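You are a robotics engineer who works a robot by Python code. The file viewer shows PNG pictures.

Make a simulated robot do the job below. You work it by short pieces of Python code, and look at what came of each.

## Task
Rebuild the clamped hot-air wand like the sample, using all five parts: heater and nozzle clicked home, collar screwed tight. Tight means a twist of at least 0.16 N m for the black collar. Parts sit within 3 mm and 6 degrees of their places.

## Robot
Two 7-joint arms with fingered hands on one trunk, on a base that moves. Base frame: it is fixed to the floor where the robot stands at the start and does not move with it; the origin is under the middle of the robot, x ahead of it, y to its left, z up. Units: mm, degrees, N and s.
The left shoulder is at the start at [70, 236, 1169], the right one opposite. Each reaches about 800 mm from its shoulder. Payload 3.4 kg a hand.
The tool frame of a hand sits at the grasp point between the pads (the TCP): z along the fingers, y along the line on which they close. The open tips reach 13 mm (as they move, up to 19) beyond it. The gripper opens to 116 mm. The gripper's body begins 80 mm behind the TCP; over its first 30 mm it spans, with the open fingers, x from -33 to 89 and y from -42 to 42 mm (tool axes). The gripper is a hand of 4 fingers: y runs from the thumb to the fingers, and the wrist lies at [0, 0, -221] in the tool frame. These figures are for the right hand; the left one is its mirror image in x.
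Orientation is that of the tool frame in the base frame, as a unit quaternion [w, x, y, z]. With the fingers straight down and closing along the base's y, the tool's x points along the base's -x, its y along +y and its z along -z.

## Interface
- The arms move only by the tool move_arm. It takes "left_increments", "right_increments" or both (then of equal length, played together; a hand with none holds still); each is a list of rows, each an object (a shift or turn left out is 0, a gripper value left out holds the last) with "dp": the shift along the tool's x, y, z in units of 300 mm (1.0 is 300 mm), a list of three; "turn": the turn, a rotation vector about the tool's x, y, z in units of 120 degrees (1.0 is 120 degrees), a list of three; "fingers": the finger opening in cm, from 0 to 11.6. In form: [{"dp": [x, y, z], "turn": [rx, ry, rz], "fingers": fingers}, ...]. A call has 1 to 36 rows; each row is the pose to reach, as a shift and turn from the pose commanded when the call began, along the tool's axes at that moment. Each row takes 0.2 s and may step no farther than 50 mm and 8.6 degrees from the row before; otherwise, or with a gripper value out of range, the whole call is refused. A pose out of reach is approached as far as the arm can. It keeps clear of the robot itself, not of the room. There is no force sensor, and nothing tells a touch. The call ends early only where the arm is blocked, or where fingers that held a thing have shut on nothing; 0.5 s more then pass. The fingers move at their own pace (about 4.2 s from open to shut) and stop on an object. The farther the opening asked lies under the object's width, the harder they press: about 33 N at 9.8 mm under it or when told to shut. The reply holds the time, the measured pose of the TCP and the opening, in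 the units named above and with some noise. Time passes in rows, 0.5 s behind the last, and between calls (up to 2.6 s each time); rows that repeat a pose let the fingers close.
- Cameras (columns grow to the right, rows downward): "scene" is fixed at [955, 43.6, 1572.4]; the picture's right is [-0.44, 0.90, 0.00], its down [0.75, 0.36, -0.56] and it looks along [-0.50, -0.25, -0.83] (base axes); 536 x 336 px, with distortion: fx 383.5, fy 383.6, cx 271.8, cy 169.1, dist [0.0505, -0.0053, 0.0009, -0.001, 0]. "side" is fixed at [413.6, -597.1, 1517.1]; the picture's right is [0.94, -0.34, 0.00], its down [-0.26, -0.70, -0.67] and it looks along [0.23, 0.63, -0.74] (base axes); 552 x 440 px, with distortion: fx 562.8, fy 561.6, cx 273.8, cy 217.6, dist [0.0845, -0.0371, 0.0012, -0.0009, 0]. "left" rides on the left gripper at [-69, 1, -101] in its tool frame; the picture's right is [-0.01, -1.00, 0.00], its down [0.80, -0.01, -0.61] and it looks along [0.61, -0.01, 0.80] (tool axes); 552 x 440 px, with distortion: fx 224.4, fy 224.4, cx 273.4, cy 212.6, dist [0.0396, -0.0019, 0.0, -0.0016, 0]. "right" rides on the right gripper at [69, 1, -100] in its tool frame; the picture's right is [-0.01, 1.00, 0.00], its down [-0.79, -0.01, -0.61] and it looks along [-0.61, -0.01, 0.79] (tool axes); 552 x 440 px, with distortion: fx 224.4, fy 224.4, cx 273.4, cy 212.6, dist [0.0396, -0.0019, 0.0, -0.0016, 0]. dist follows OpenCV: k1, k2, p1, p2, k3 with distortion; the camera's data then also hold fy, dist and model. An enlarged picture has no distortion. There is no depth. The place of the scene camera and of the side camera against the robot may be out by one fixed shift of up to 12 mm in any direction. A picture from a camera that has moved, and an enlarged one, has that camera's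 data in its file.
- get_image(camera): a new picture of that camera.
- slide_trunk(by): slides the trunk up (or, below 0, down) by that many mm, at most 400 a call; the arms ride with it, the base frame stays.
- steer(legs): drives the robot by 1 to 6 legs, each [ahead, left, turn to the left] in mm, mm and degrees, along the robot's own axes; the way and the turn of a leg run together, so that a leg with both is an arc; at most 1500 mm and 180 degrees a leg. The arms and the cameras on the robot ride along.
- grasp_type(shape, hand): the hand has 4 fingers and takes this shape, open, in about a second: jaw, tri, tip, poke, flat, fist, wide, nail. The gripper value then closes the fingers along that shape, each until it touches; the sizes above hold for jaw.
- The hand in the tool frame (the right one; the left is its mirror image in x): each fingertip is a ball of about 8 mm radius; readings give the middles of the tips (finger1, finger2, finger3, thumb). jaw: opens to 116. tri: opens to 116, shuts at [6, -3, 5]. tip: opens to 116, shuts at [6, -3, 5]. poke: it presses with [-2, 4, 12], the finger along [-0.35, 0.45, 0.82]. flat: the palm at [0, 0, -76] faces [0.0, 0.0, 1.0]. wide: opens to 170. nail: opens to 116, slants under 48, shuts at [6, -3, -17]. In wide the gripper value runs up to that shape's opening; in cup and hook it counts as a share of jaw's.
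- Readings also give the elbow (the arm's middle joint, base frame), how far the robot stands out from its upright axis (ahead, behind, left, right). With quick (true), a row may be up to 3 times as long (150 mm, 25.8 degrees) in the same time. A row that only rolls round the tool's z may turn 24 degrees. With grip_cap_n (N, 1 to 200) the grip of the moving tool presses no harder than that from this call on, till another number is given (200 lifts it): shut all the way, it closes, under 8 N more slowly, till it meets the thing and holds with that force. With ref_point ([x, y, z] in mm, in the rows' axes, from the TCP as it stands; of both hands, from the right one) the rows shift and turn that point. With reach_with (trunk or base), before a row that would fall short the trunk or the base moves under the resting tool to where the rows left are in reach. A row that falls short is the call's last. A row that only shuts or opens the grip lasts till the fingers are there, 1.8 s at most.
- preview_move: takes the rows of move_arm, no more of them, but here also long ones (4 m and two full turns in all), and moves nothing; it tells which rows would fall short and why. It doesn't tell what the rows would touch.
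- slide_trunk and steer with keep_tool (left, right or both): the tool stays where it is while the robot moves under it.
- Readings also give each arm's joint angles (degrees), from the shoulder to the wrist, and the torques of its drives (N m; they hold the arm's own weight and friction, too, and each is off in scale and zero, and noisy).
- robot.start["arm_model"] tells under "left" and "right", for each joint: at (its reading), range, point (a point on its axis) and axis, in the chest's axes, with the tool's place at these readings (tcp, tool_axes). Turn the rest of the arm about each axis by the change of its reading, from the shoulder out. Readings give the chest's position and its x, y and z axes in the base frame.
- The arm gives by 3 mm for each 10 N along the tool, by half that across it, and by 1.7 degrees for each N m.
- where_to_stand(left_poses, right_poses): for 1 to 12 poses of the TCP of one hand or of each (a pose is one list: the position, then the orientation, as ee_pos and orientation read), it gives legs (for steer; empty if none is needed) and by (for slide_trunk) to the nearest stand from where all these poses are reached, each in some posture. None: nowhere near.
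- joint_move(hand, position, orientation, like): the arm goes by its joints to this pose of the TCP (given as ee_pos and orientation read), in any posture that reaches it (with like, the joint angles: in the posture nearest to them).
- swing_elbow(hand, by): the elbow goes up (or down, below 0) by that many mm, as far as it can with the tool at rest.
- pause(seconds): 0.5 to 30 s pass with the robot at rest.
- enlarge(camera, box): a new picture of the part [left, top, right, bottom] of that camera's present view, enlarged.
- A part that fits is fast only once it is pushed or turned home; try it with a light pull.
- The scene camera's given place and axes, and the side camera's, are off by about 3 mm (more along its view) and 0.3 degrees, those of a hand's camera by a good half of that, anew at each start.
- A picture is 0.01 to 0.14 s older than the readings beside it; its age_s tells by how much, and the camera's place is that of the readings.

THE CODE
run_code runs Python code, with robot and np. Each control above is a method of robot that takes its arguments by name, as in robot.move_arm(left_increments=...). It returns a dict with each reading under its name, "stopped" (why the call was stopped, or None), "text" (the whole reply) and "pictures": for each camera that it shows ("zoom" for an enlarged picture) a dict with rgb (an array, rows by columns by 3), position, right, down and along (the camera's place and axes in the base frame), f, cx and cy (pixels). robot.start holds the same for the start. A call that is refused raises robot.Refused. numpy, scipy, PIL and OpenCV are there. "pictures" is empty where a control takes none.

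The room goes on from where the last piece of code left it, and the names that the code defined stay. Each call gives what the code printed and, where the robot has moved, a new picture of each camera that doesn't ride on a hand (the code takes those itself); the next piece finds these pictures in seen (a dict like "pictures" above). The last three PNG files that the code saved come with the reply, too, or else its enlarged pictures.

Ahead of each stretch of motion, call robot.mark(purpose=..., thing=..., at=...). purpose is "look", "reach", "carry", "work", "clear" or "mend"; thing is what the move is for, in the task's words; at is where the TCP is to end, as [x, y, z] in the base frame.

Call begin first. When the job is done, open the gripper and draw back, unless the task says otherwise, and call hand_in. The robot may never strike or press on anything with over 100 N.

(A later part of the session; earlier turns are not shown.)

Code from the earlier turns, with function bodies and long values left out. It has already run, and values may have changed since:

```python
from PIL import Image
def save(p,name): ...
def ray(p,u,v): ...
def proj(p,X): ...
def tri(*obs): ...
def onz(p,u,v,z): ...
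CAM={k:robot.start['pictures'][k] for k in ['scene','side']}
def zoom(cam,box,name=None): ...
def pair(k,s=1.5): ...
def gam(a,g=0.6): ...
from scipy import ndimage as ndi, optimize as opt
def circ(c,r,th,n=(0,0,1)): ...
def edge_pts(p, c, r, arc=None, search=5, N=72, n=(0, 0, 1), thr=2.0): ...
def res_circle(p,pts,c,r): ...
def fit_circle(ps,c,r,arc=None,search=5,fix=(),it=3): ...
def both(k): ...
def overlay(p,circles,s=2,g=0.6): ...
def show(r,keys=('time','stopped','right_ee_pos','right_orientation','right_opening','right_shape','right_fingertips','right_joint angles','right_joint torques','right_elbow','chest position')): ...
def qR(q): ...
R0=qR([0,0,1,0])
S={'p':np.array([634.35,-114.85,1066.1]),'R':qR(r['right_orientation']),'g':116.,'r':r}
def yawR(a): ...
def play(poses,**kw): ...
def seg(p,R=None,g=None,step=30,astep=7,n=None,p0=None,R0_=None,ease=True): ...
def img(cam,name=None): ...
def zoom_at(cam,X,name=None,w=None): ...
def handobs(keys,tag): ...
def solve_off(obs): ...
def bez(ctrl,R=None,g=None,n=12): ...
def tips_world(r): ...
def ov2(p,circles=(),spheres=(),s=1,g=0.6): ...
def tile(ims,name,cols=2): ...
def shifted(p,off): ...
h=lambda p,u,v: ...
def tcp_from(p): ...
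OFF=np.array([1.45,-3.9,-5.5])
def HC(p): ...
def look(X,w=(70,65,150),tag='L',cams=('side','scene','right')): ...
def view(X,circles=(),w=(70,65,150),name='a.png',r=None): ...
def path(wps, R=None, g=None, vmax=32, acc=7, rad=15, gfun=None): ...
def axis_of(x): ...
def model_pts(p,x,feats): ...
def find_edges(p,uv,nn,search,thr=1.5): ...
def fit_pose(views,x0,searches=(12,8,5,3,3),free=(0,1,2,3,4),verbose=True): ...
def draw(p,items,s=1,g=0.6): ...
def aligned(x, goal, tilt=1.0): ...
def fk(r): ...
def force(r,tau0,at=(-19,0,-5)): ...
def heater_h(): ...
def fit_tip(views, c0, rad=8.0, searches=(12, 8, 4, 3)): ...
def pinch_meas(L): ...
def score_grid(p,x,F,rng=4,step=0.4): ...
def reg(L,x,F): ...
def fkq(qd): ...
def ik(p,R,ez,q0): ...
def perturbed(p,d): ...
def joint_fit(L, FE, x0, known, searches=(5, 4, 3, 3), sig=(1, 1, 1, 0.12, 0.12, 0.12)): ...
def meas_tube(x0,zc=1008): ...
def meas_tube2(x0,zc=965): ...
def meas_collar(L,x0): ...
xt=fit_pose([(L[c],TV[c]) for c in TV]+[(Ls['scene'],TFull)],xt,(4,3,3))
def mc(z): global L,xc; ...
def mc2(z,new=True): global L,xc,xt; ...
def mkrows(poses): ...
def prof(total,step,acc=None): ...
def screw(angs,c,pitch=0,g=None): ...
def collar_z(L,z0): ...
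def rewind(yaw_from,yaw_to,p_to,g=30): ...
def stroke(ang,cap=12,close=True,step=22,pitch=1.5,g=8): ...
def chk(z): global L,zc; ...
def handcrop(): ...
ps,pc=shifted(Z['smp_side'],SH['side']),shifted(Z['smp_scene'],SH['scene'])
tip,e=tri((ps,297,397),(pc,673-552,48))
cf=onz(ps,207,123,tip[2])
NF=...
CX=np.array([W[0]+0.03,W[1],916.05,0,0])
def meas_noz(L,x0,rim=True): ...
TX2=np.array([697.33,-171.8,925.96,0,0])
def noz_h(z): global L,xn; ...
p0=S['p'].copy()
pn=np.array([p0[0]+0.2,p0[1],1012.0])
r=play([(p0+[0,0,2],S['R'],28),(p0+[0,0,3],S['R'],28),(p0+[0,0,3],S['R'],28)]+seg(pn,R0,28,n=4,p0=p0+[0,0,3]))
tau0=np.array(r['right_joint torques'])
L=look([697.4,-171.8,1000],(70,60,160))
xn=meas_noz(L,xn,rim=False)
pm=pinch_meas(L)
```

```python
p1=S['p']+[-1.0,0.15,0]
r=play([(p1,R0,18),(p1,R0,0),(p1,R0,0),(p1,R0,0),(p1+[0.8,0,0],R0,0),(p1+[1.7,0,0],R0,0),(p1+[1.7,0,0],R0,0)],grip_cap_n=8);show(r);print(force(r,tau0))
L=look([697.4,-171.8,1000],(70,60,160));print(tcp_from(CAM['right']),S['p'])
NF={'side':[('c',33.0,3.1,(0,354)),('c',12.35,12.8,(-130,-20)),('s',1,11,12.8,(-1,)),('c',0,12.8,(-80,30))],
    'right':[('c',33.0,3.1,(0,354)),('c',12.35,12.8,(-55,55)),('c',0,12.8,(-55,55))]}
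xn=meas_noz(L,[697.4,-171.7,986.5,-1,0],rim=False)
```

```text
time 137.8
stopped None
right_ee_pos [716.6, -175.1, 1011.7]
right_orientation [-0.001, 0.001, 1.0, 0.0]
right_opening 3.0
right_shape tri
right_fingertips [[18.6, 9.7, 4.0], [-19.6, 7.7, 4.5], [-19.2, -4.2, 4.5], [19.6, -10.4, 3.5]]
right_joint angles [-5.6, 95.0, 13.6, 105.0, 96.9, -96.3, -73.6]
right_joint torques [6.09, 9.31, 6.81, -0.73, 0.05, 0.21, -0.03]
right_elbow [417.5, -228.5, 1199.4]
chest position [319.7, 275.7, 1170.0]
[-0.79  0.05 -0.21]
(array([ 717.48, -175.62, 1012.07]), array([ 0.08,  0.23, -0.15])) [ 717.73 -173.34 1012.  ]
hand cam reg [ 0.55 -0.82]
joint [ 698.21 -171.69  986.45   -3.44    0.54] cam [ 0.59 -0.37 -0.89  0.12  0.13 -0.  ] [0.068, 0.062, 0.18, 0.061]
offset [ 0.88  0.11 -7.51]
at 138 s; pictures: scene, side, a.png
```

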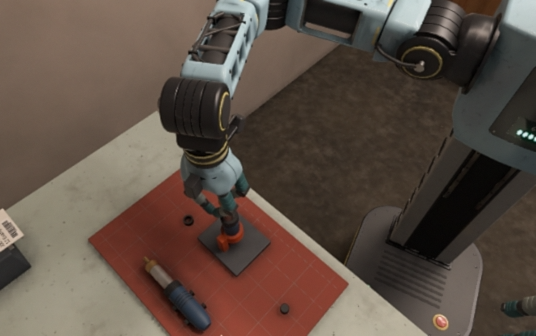

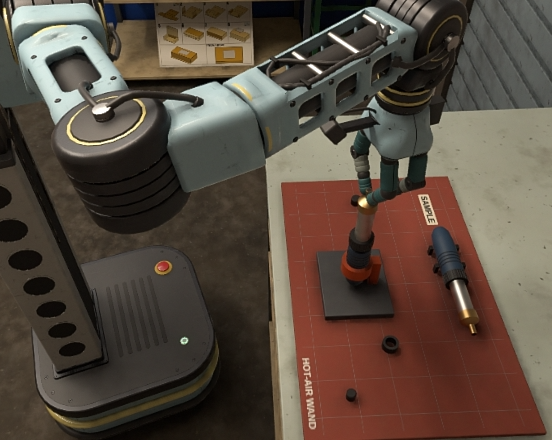

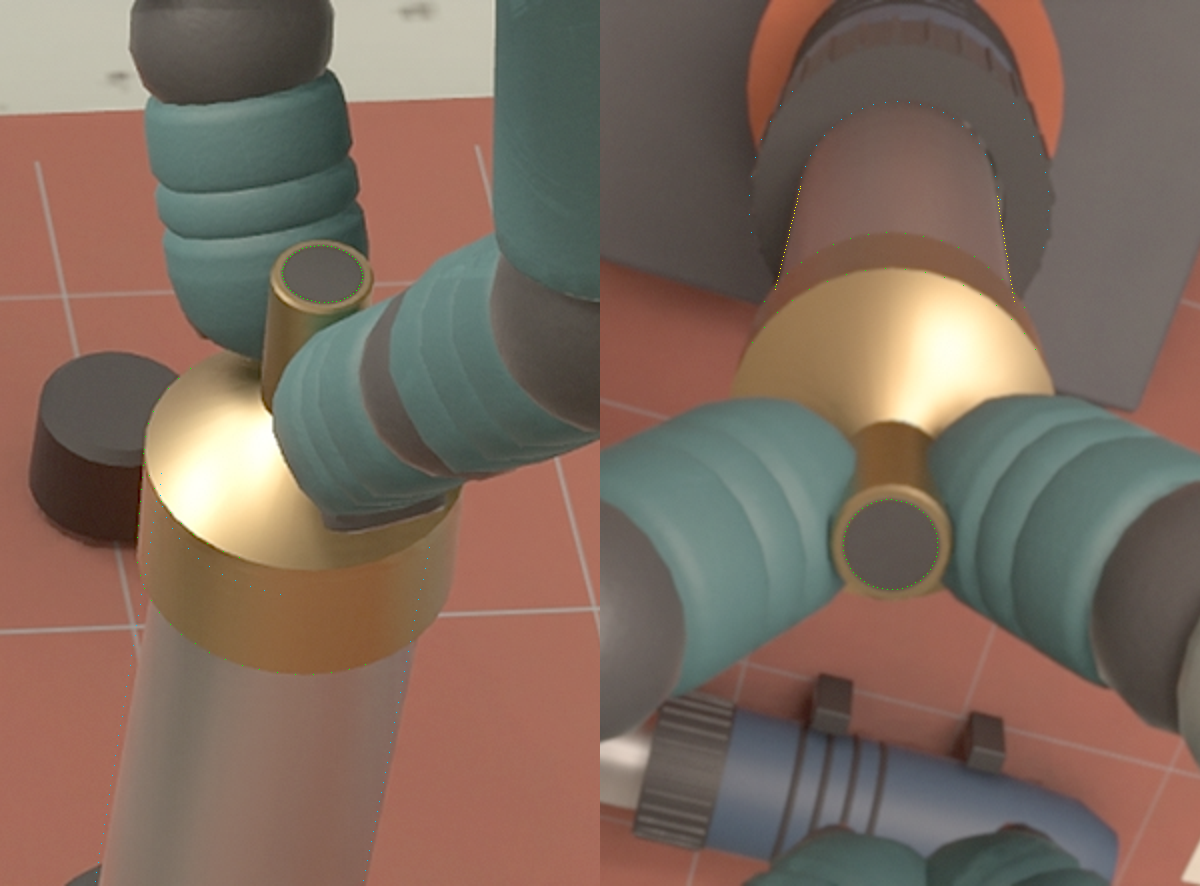

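```python
p1=S['p'].copy()
r=play([(p1+[d,0,0],R0,None) for d in (1,2,2)]);show(r,('stopped','right_ee_pos','right_joint torques','right_fingertips'));print(force(r,tau0))
def noz2(x0):
    global L,xn,xt
    L=look([697.4,-171.8,988],(80,60,160),cams=('side','right'));print(tcp_from(CAM['right']),S['p'])
    TS=[('s',10,48,11.05)]
    xt=fit_pose([(L['side'],TS)],TX2,(8,5,3),free=(0,3))
    x=score_grid(L['side'],x0,NF['side'],rng=5)
    uv=proj(L['side'],x[:3])[0];o,d=ray(L['side'],*uv);X=o+d*(-171.75-o[1])/d[1]
    xn=fit_pose([(L['side'],NF['side'])],list(X)+list(x0[3:]),(12,8,5,3,3),free=(0,2,3,4))
    tile([draw(L['side'],[(xn,NF['side']),(xt,TS)]),gam(L['right']['rgb'])],'a.png')
noz2([698,-171.75,986.5,0,0])
```

```text
stopped None
right_ee_pos [719.1, -173.8, 1010.9]
right_joint torques [6.17, 9.25, 7.07, -0.8, 0.11, 0.49, -0.02]
right_fingertips [[18.6, 9.7, 4.0], [-19.6, 7.7, 4.5], [-19.2, -4.2, 4.5], [19.6, -10.4, 3.5]]
[-1.92 -0.5  -0.21]
(array([ 720.09, -176.33, 1011.6 ]), array([ 0.07,  0.12, -0.13])) [ 719.73 -173.34 1012.  ]
fit [ 697.54 -171.8   925.96    0.52    0.  ] med 0.054 [(62, 62)]
fit [ 698.21 -171.75  987.08   -0.22    0.99] med 0.049 [(89, 103)]
at 139 s; pictures: scene, side, a.png
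```

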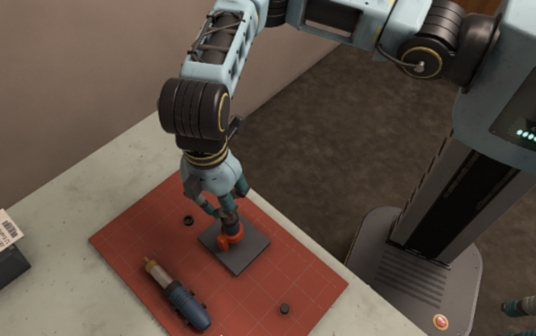

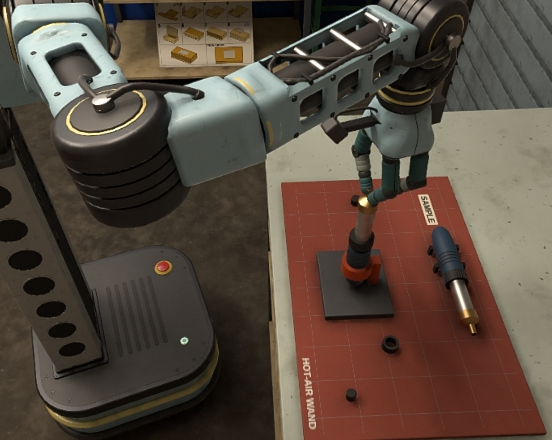

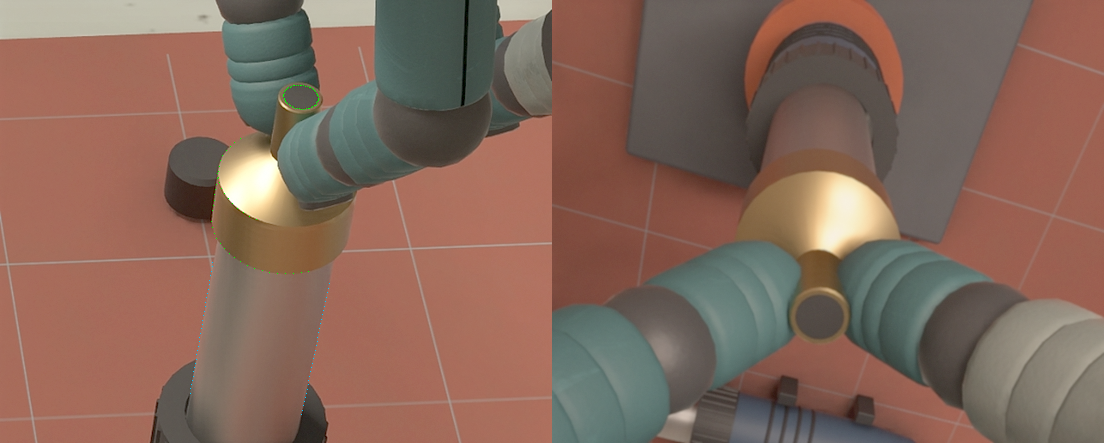

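```python
p1=S['p'].copy()
robot.mark(purpose='work',thing='nozzle',at=[float(v) for v in p1+[-0.8,0,-7]])
r=play([(p1+[-0.1*d,-0.02*d,-d],R0,None) for d in (1.5,3,4.5,6,7.5,8.5)]);show(r,('stopped','right_ee_pos','right_joint torques','right_fingertips'));print(force(r,tau0))
noz2([698,-171.75,983,0,0])
```

```text
stopped None
right_ee_pos [717.8, -174.3, 1006.4]
right_joint torques [4.37, 7.18, 3.91, -0.09, -0.18, 0.07, 0.04]
right_fingertips [[18.6, 9.7, 4.0], [-19.6, 7.7, 4.5], [-19.2, -4.2, 4.5], [19.6, -10.4, 3.5]]
[0.21 0.84 7.84]
(array([ 717.81, -176.32, 1007.15]), array([-0.01,  0.34, -0.09])) [ 718.88 -173.51 1003.5 ]
fit [ 697.53 -171.8   925.96    0.06    0.  ] med 0.051 [(62, 62)]
fit [ 697.64 -171.75  983.36    0.46    0.79] med 0.044 [(85, 103)]
at 140 s; pictures: scene, side, a.png
```

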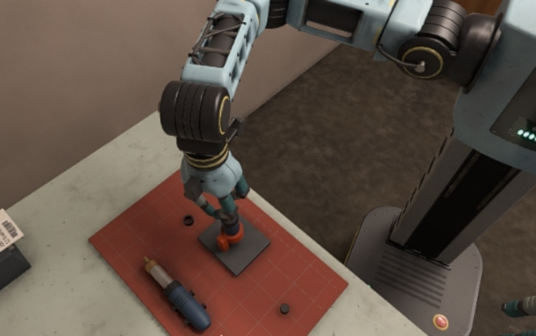

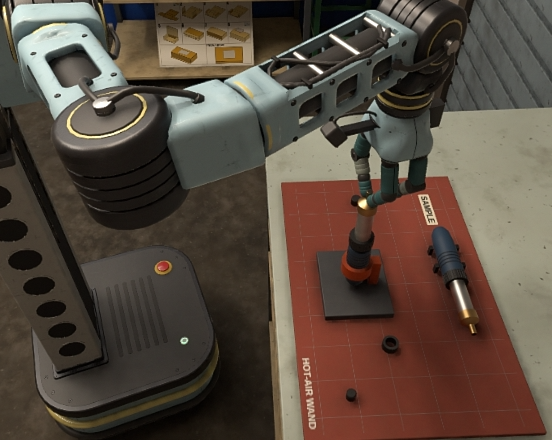

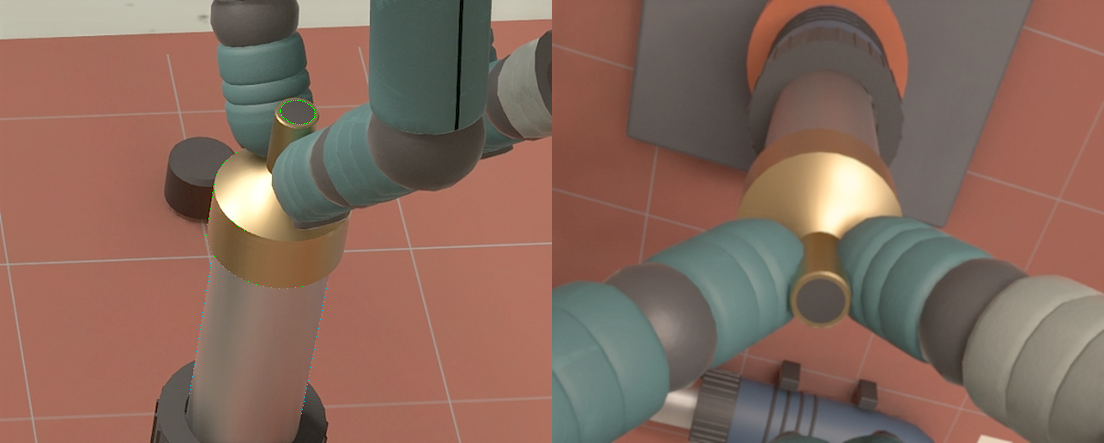

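```python
p1=S['p'].copy()
r=play([(p1+[0,0,-d],R0,None) for d in (1.3,2.6,3.8)]);show(r,('stopped','right_ee_pos','right_joint torques','right_fingertips'));print(force(r,tau0))
noz2([697.6,-171.75,982.5,0,0])
# exact sample geometry
_ax=axis_of
def sample_fit():
    def mk(y):
        a=np.array([np.cos(np.radians(y[3])),np.sin(np.radians(y[3])),0.]);return a
    y=np.r_[tip,np.degrees(np.arctan2(*(tip-cf)[[1,0]])),83.3]
    def its(y):
        D=y[4]
        return [(ps,[('c',0,3.1,(0,354)),('c',-33,12.8,(-70,70)),('c',-D,16.6,(-110,110)),('c',-D-16,16.6,(-60,60)),('s',-70,-45,11.05)]),
                (pc,[('c',-33,12.8,(-80,80)),('c',-20.65,12.8,(-70,70)),('c',-D,16.6,(-70,70)),('c',-D-16,16.6,(-70,70)),('s',-70,-40,11.05)])]
    def mp(p,y,F):
        globals()['axis_of']=lambda x:mk(y)
        try: return model_pts(p,y,F)
        finally: globals()['axis_of']=_ax
    for sr in (8,5,3,3):
        E=[find_edges(p,*mp(p,y,F)[:2],sr) for p,F in its(y)]
        def f(y):
            o=[]
            for (p,F),(e,ok) in zip(its(y),E):
                uv,nn,k=mp(p,y,F);o.append((np.sum((e-uv)*nn,1)*k)[ok])
            return np.concatenate(o)
        s=opt.least_squares(f,y,loss='cauchy',f_scale=0.15);y=s.x
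    print('sample',y,np.median(np.abs(s.fun)))
sample_fit()
```

```text
stopped None
right_ee_pos [717.5, -174.2, 1003.8]
right_joint torques [1.87, 6.46, 2.31, 0.19, 0.37, 0.3, 0.05]
right_fingertips [[18.6, 9.7, 4.0], [-19.6, 7.7, 4.5], [-19.2, -4.2, 4.5], [19.6, -10.4, 3.5]]
[ 0.36 -1.43 13.36]
(array([ 718.23, -175.  , 1004.  ]), array([-0.1 ,  0.21, -0.12])) [ 718.88 -173.51  999.7 ]
fit [ 697.42 -171.8   925.96   -0.07    0.  ] med 0.05 [(62, 62)]
fit [ 697.41 -171.75  982.3    -0.26    0.31] med 0.04 [(87, 103)]
sample [ 811.25 -310.8   829.4  -107.15   83.9 ] 0.1577171262227605
at 141 s; pictures: scene, side, a.png
```

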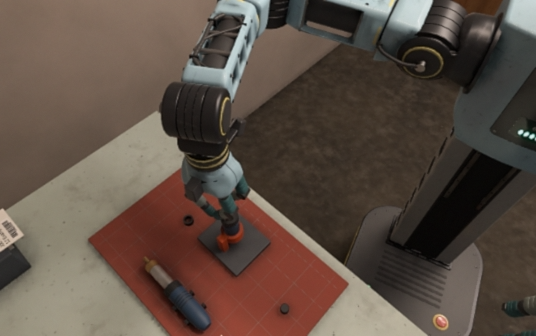

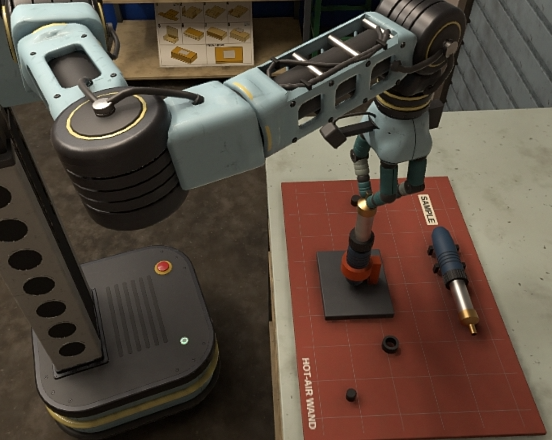

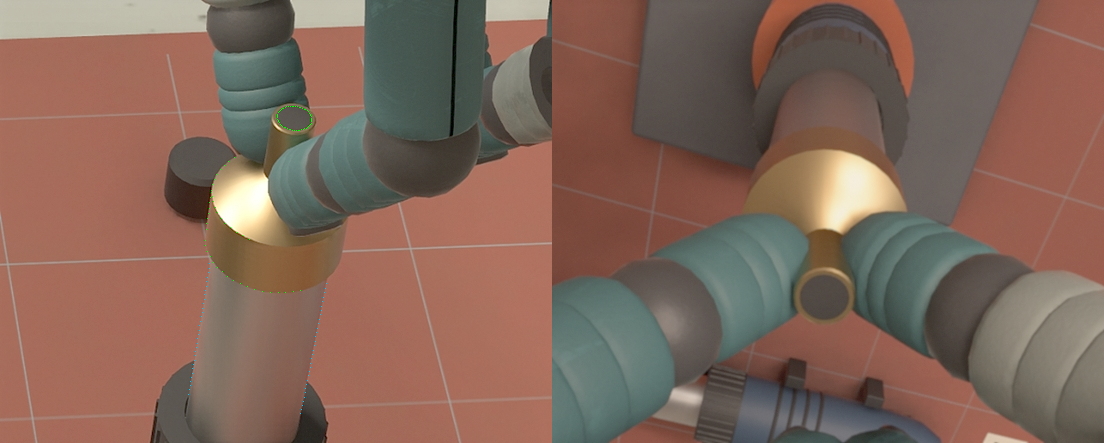

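```python
p1=S['p'].copy()
r=play([(np.r_[p1[0]-0.3,p1[1],z],R0,None) for z in (1002,1005,1007,1008.3,1008.3)]);show(r,('stopped','right_ee_pos','right_joint torques','right_fingertips'));print(force(r,tau0))
noz2([697.4,-171.75,982.5,0,0])
```

```text
stopped None
right_ee_pos [719.0, -175.1, 1007.6]
right_joint torques [7.67, 9.49, 7.65, -0.42, -0.12, -0.15, 0.02]
right_fingertips [[18.6, 9.7, 4.0], [-19.6, 7.7, 4.5], [-19.2, -4.2, 4.5], [19.6, -10.4, 3.5]]
[ 0.26  0.82 -3.74]
(array([ 718.03, -175.97, 1007.88]), array([ 0.21,  0.05, -0.11])) [ 718.58 -173.51 1008.3 ]
fit [ 698.1  -171.8   925.96    0.08    0.  ] med 0.049 [(61, 62)]
fit [ 698.21 -171.75  982.28    0.08   -0.07] med 0.05 [(89, 103)]
at 143 s; pictures: scene, side, a.png
```

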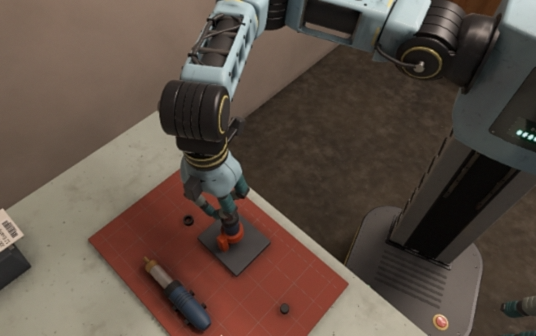

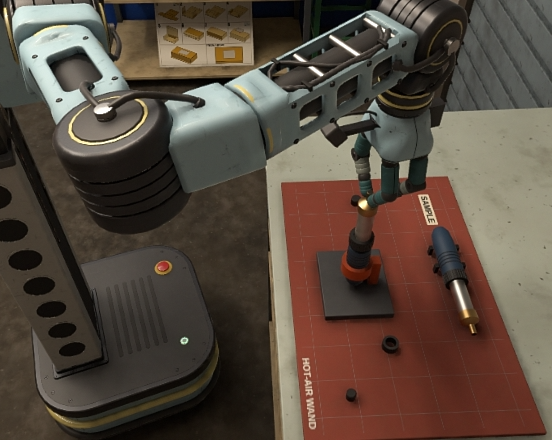

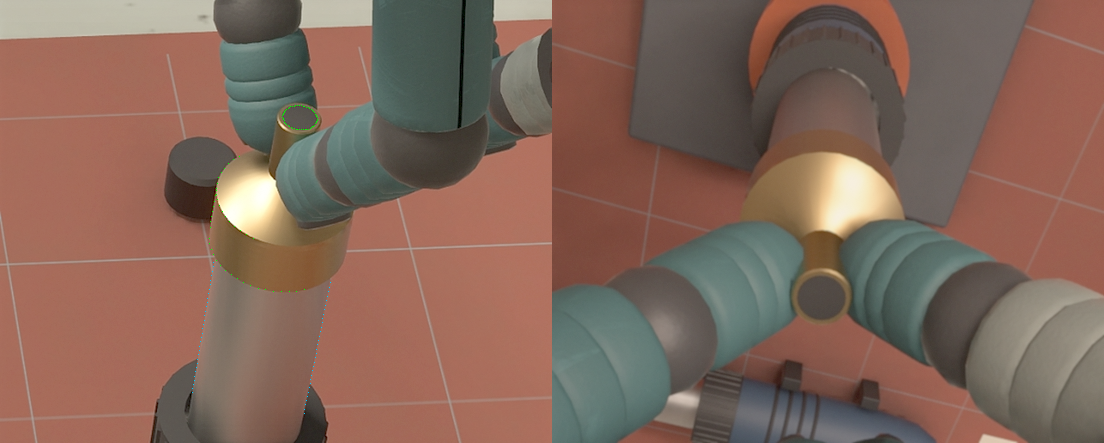

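```python
p1=np.array([S['p'][0]-0.6,S['p'][1],1006.3]);end=np.array([610.,-150.,1110.])
robot.mark(purpose='clear',thing='nozzle',at=[float(v) for v in end])
keep=S['p'].copy();S['p']=p1
away=path([p1+[0,0,65],end],R0,116,rad=35,vmax=36);S['p']=keep
ps_=[(p1,R0,None),(p1,R0,36)]+away
t=robot.preview_move(right_increments=mkrows(ps_))['text'];print(t)
if t.startswith('every row'):
    r=play(ps_);show(r)
    L=look([697.4,-171.8,962],(100,85,0),cams=('side','scene'))
    NFf=[('c',33.0,3.1,(0,354)),('s',22,31,3.97),('c',12.35,12.8,(-120,120)),('c',0,12.8,(-80,80))]
    xn=fit_pose([(L[c],NFf) for c in L],[697.6,-171.75,982.3,0,0],(6,4,3,3))
    TSf=[('s',10,48,11.05)]
    xt=fit_pose([(L[c],TSf) for c in L],TX2,(6,4,3),free=(0,1))
    CFf=[('c',16,16.6,(-110,110)),('c',0,16.6,(-70,70))]
    xc=fit_pose([(L[c],CFf) for c in L],CX,(5,3,3),free=(0,1,2))
    tile([gam(L[c]['rgb']) for c in L]+[gam(zoom('side',[290,150,510,420])['rgb'],0.8),gam(zoom('scene',[120,150,320,336])['rgb'],0.8)],'a.png')
```

```text
every row is in reach
right fingertips at the last pose, as now bent (base frame): [[591.0, -142.0, 1105.0], [629.0, -144.0, 1105.0], [629.0, -155.0, 1105.0], [591.0, -161.0, 1105.0]]
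time 148.5
stopped None
right_ee_pos [608.7, -150.2, 1110.4]
right_orientation [0.0, 0.001, 1.0, 0.001]
right_opening 115.9
right_shape tri
right_fingertips [[19.1, 65.8, 5.4], [-19.5, 65.5, 5.1], [-19.3, -66.5, 4.9], [19.7, -65.5, 4.8]]
right_joint angles [42.8, 124.8, -26.2, 121.5, 122.6, -94.2, -77.4]
right_joint torques [1.61, 5.44, 5.21, -2.78, -0.09, 0.06, 0.04]
right_elbow [306.0, -192.0, 1291.8]
chest position [319.8, 276.2, 1171.1]
fit [ 697.61 -172.38  983.16   -0.25    0.14] med 0.07 [(138, 139), (137, 139)]
fit [ 697.92 -172.    925.96    0.      0.  ] med 0.06 [(62, 62), (62, 62)]
fit [ 697.16 -171.85  916.35    0.      0.  ] med 0.067 [(54, 59), (54, 59)]
at 148 s; pictures: scene, side, a.png
```

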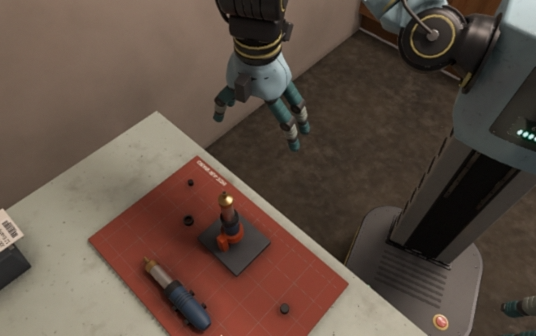

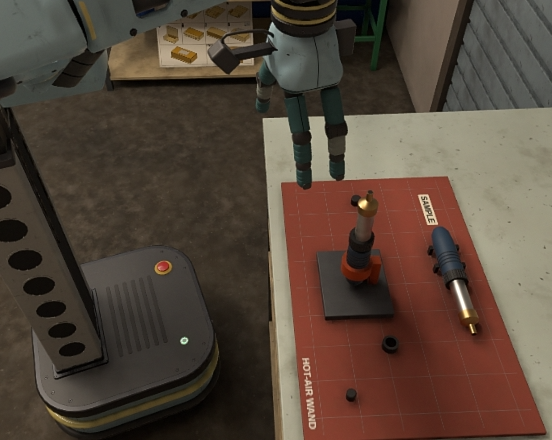

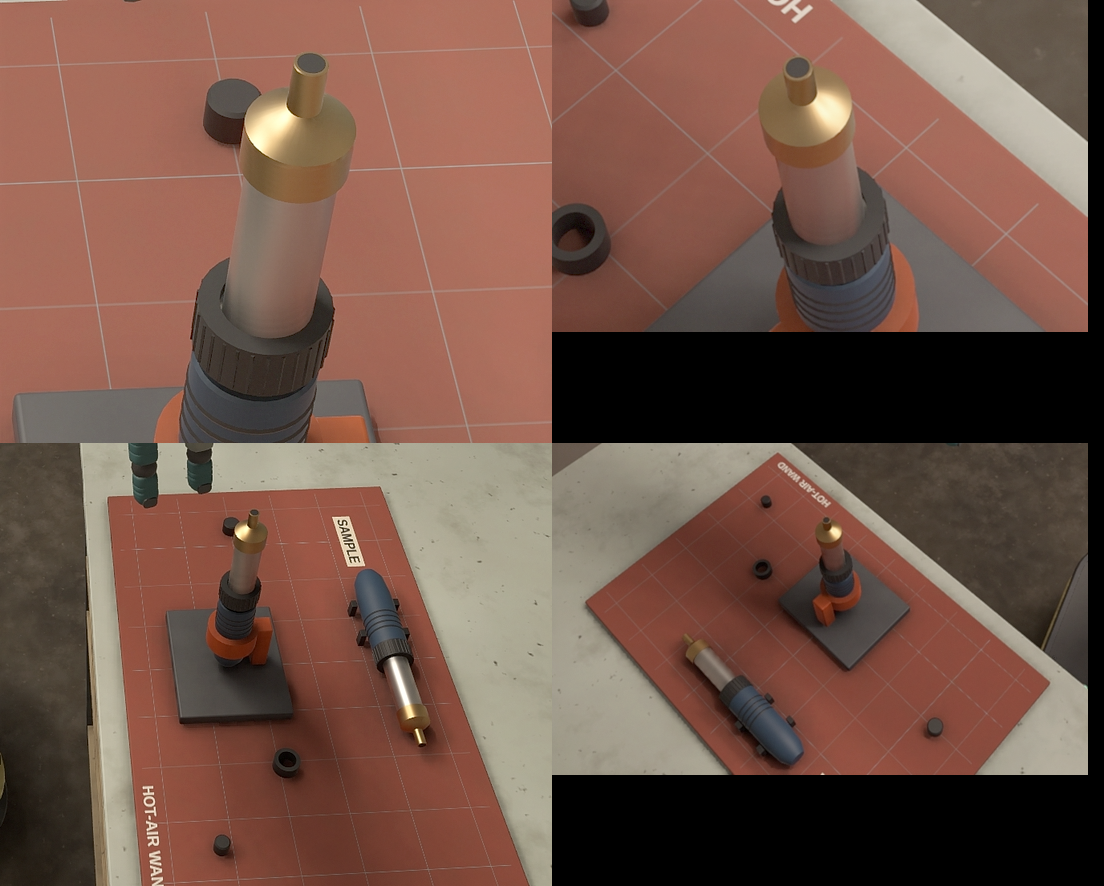

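Request:
hand_in()

```text
Handed in.
```

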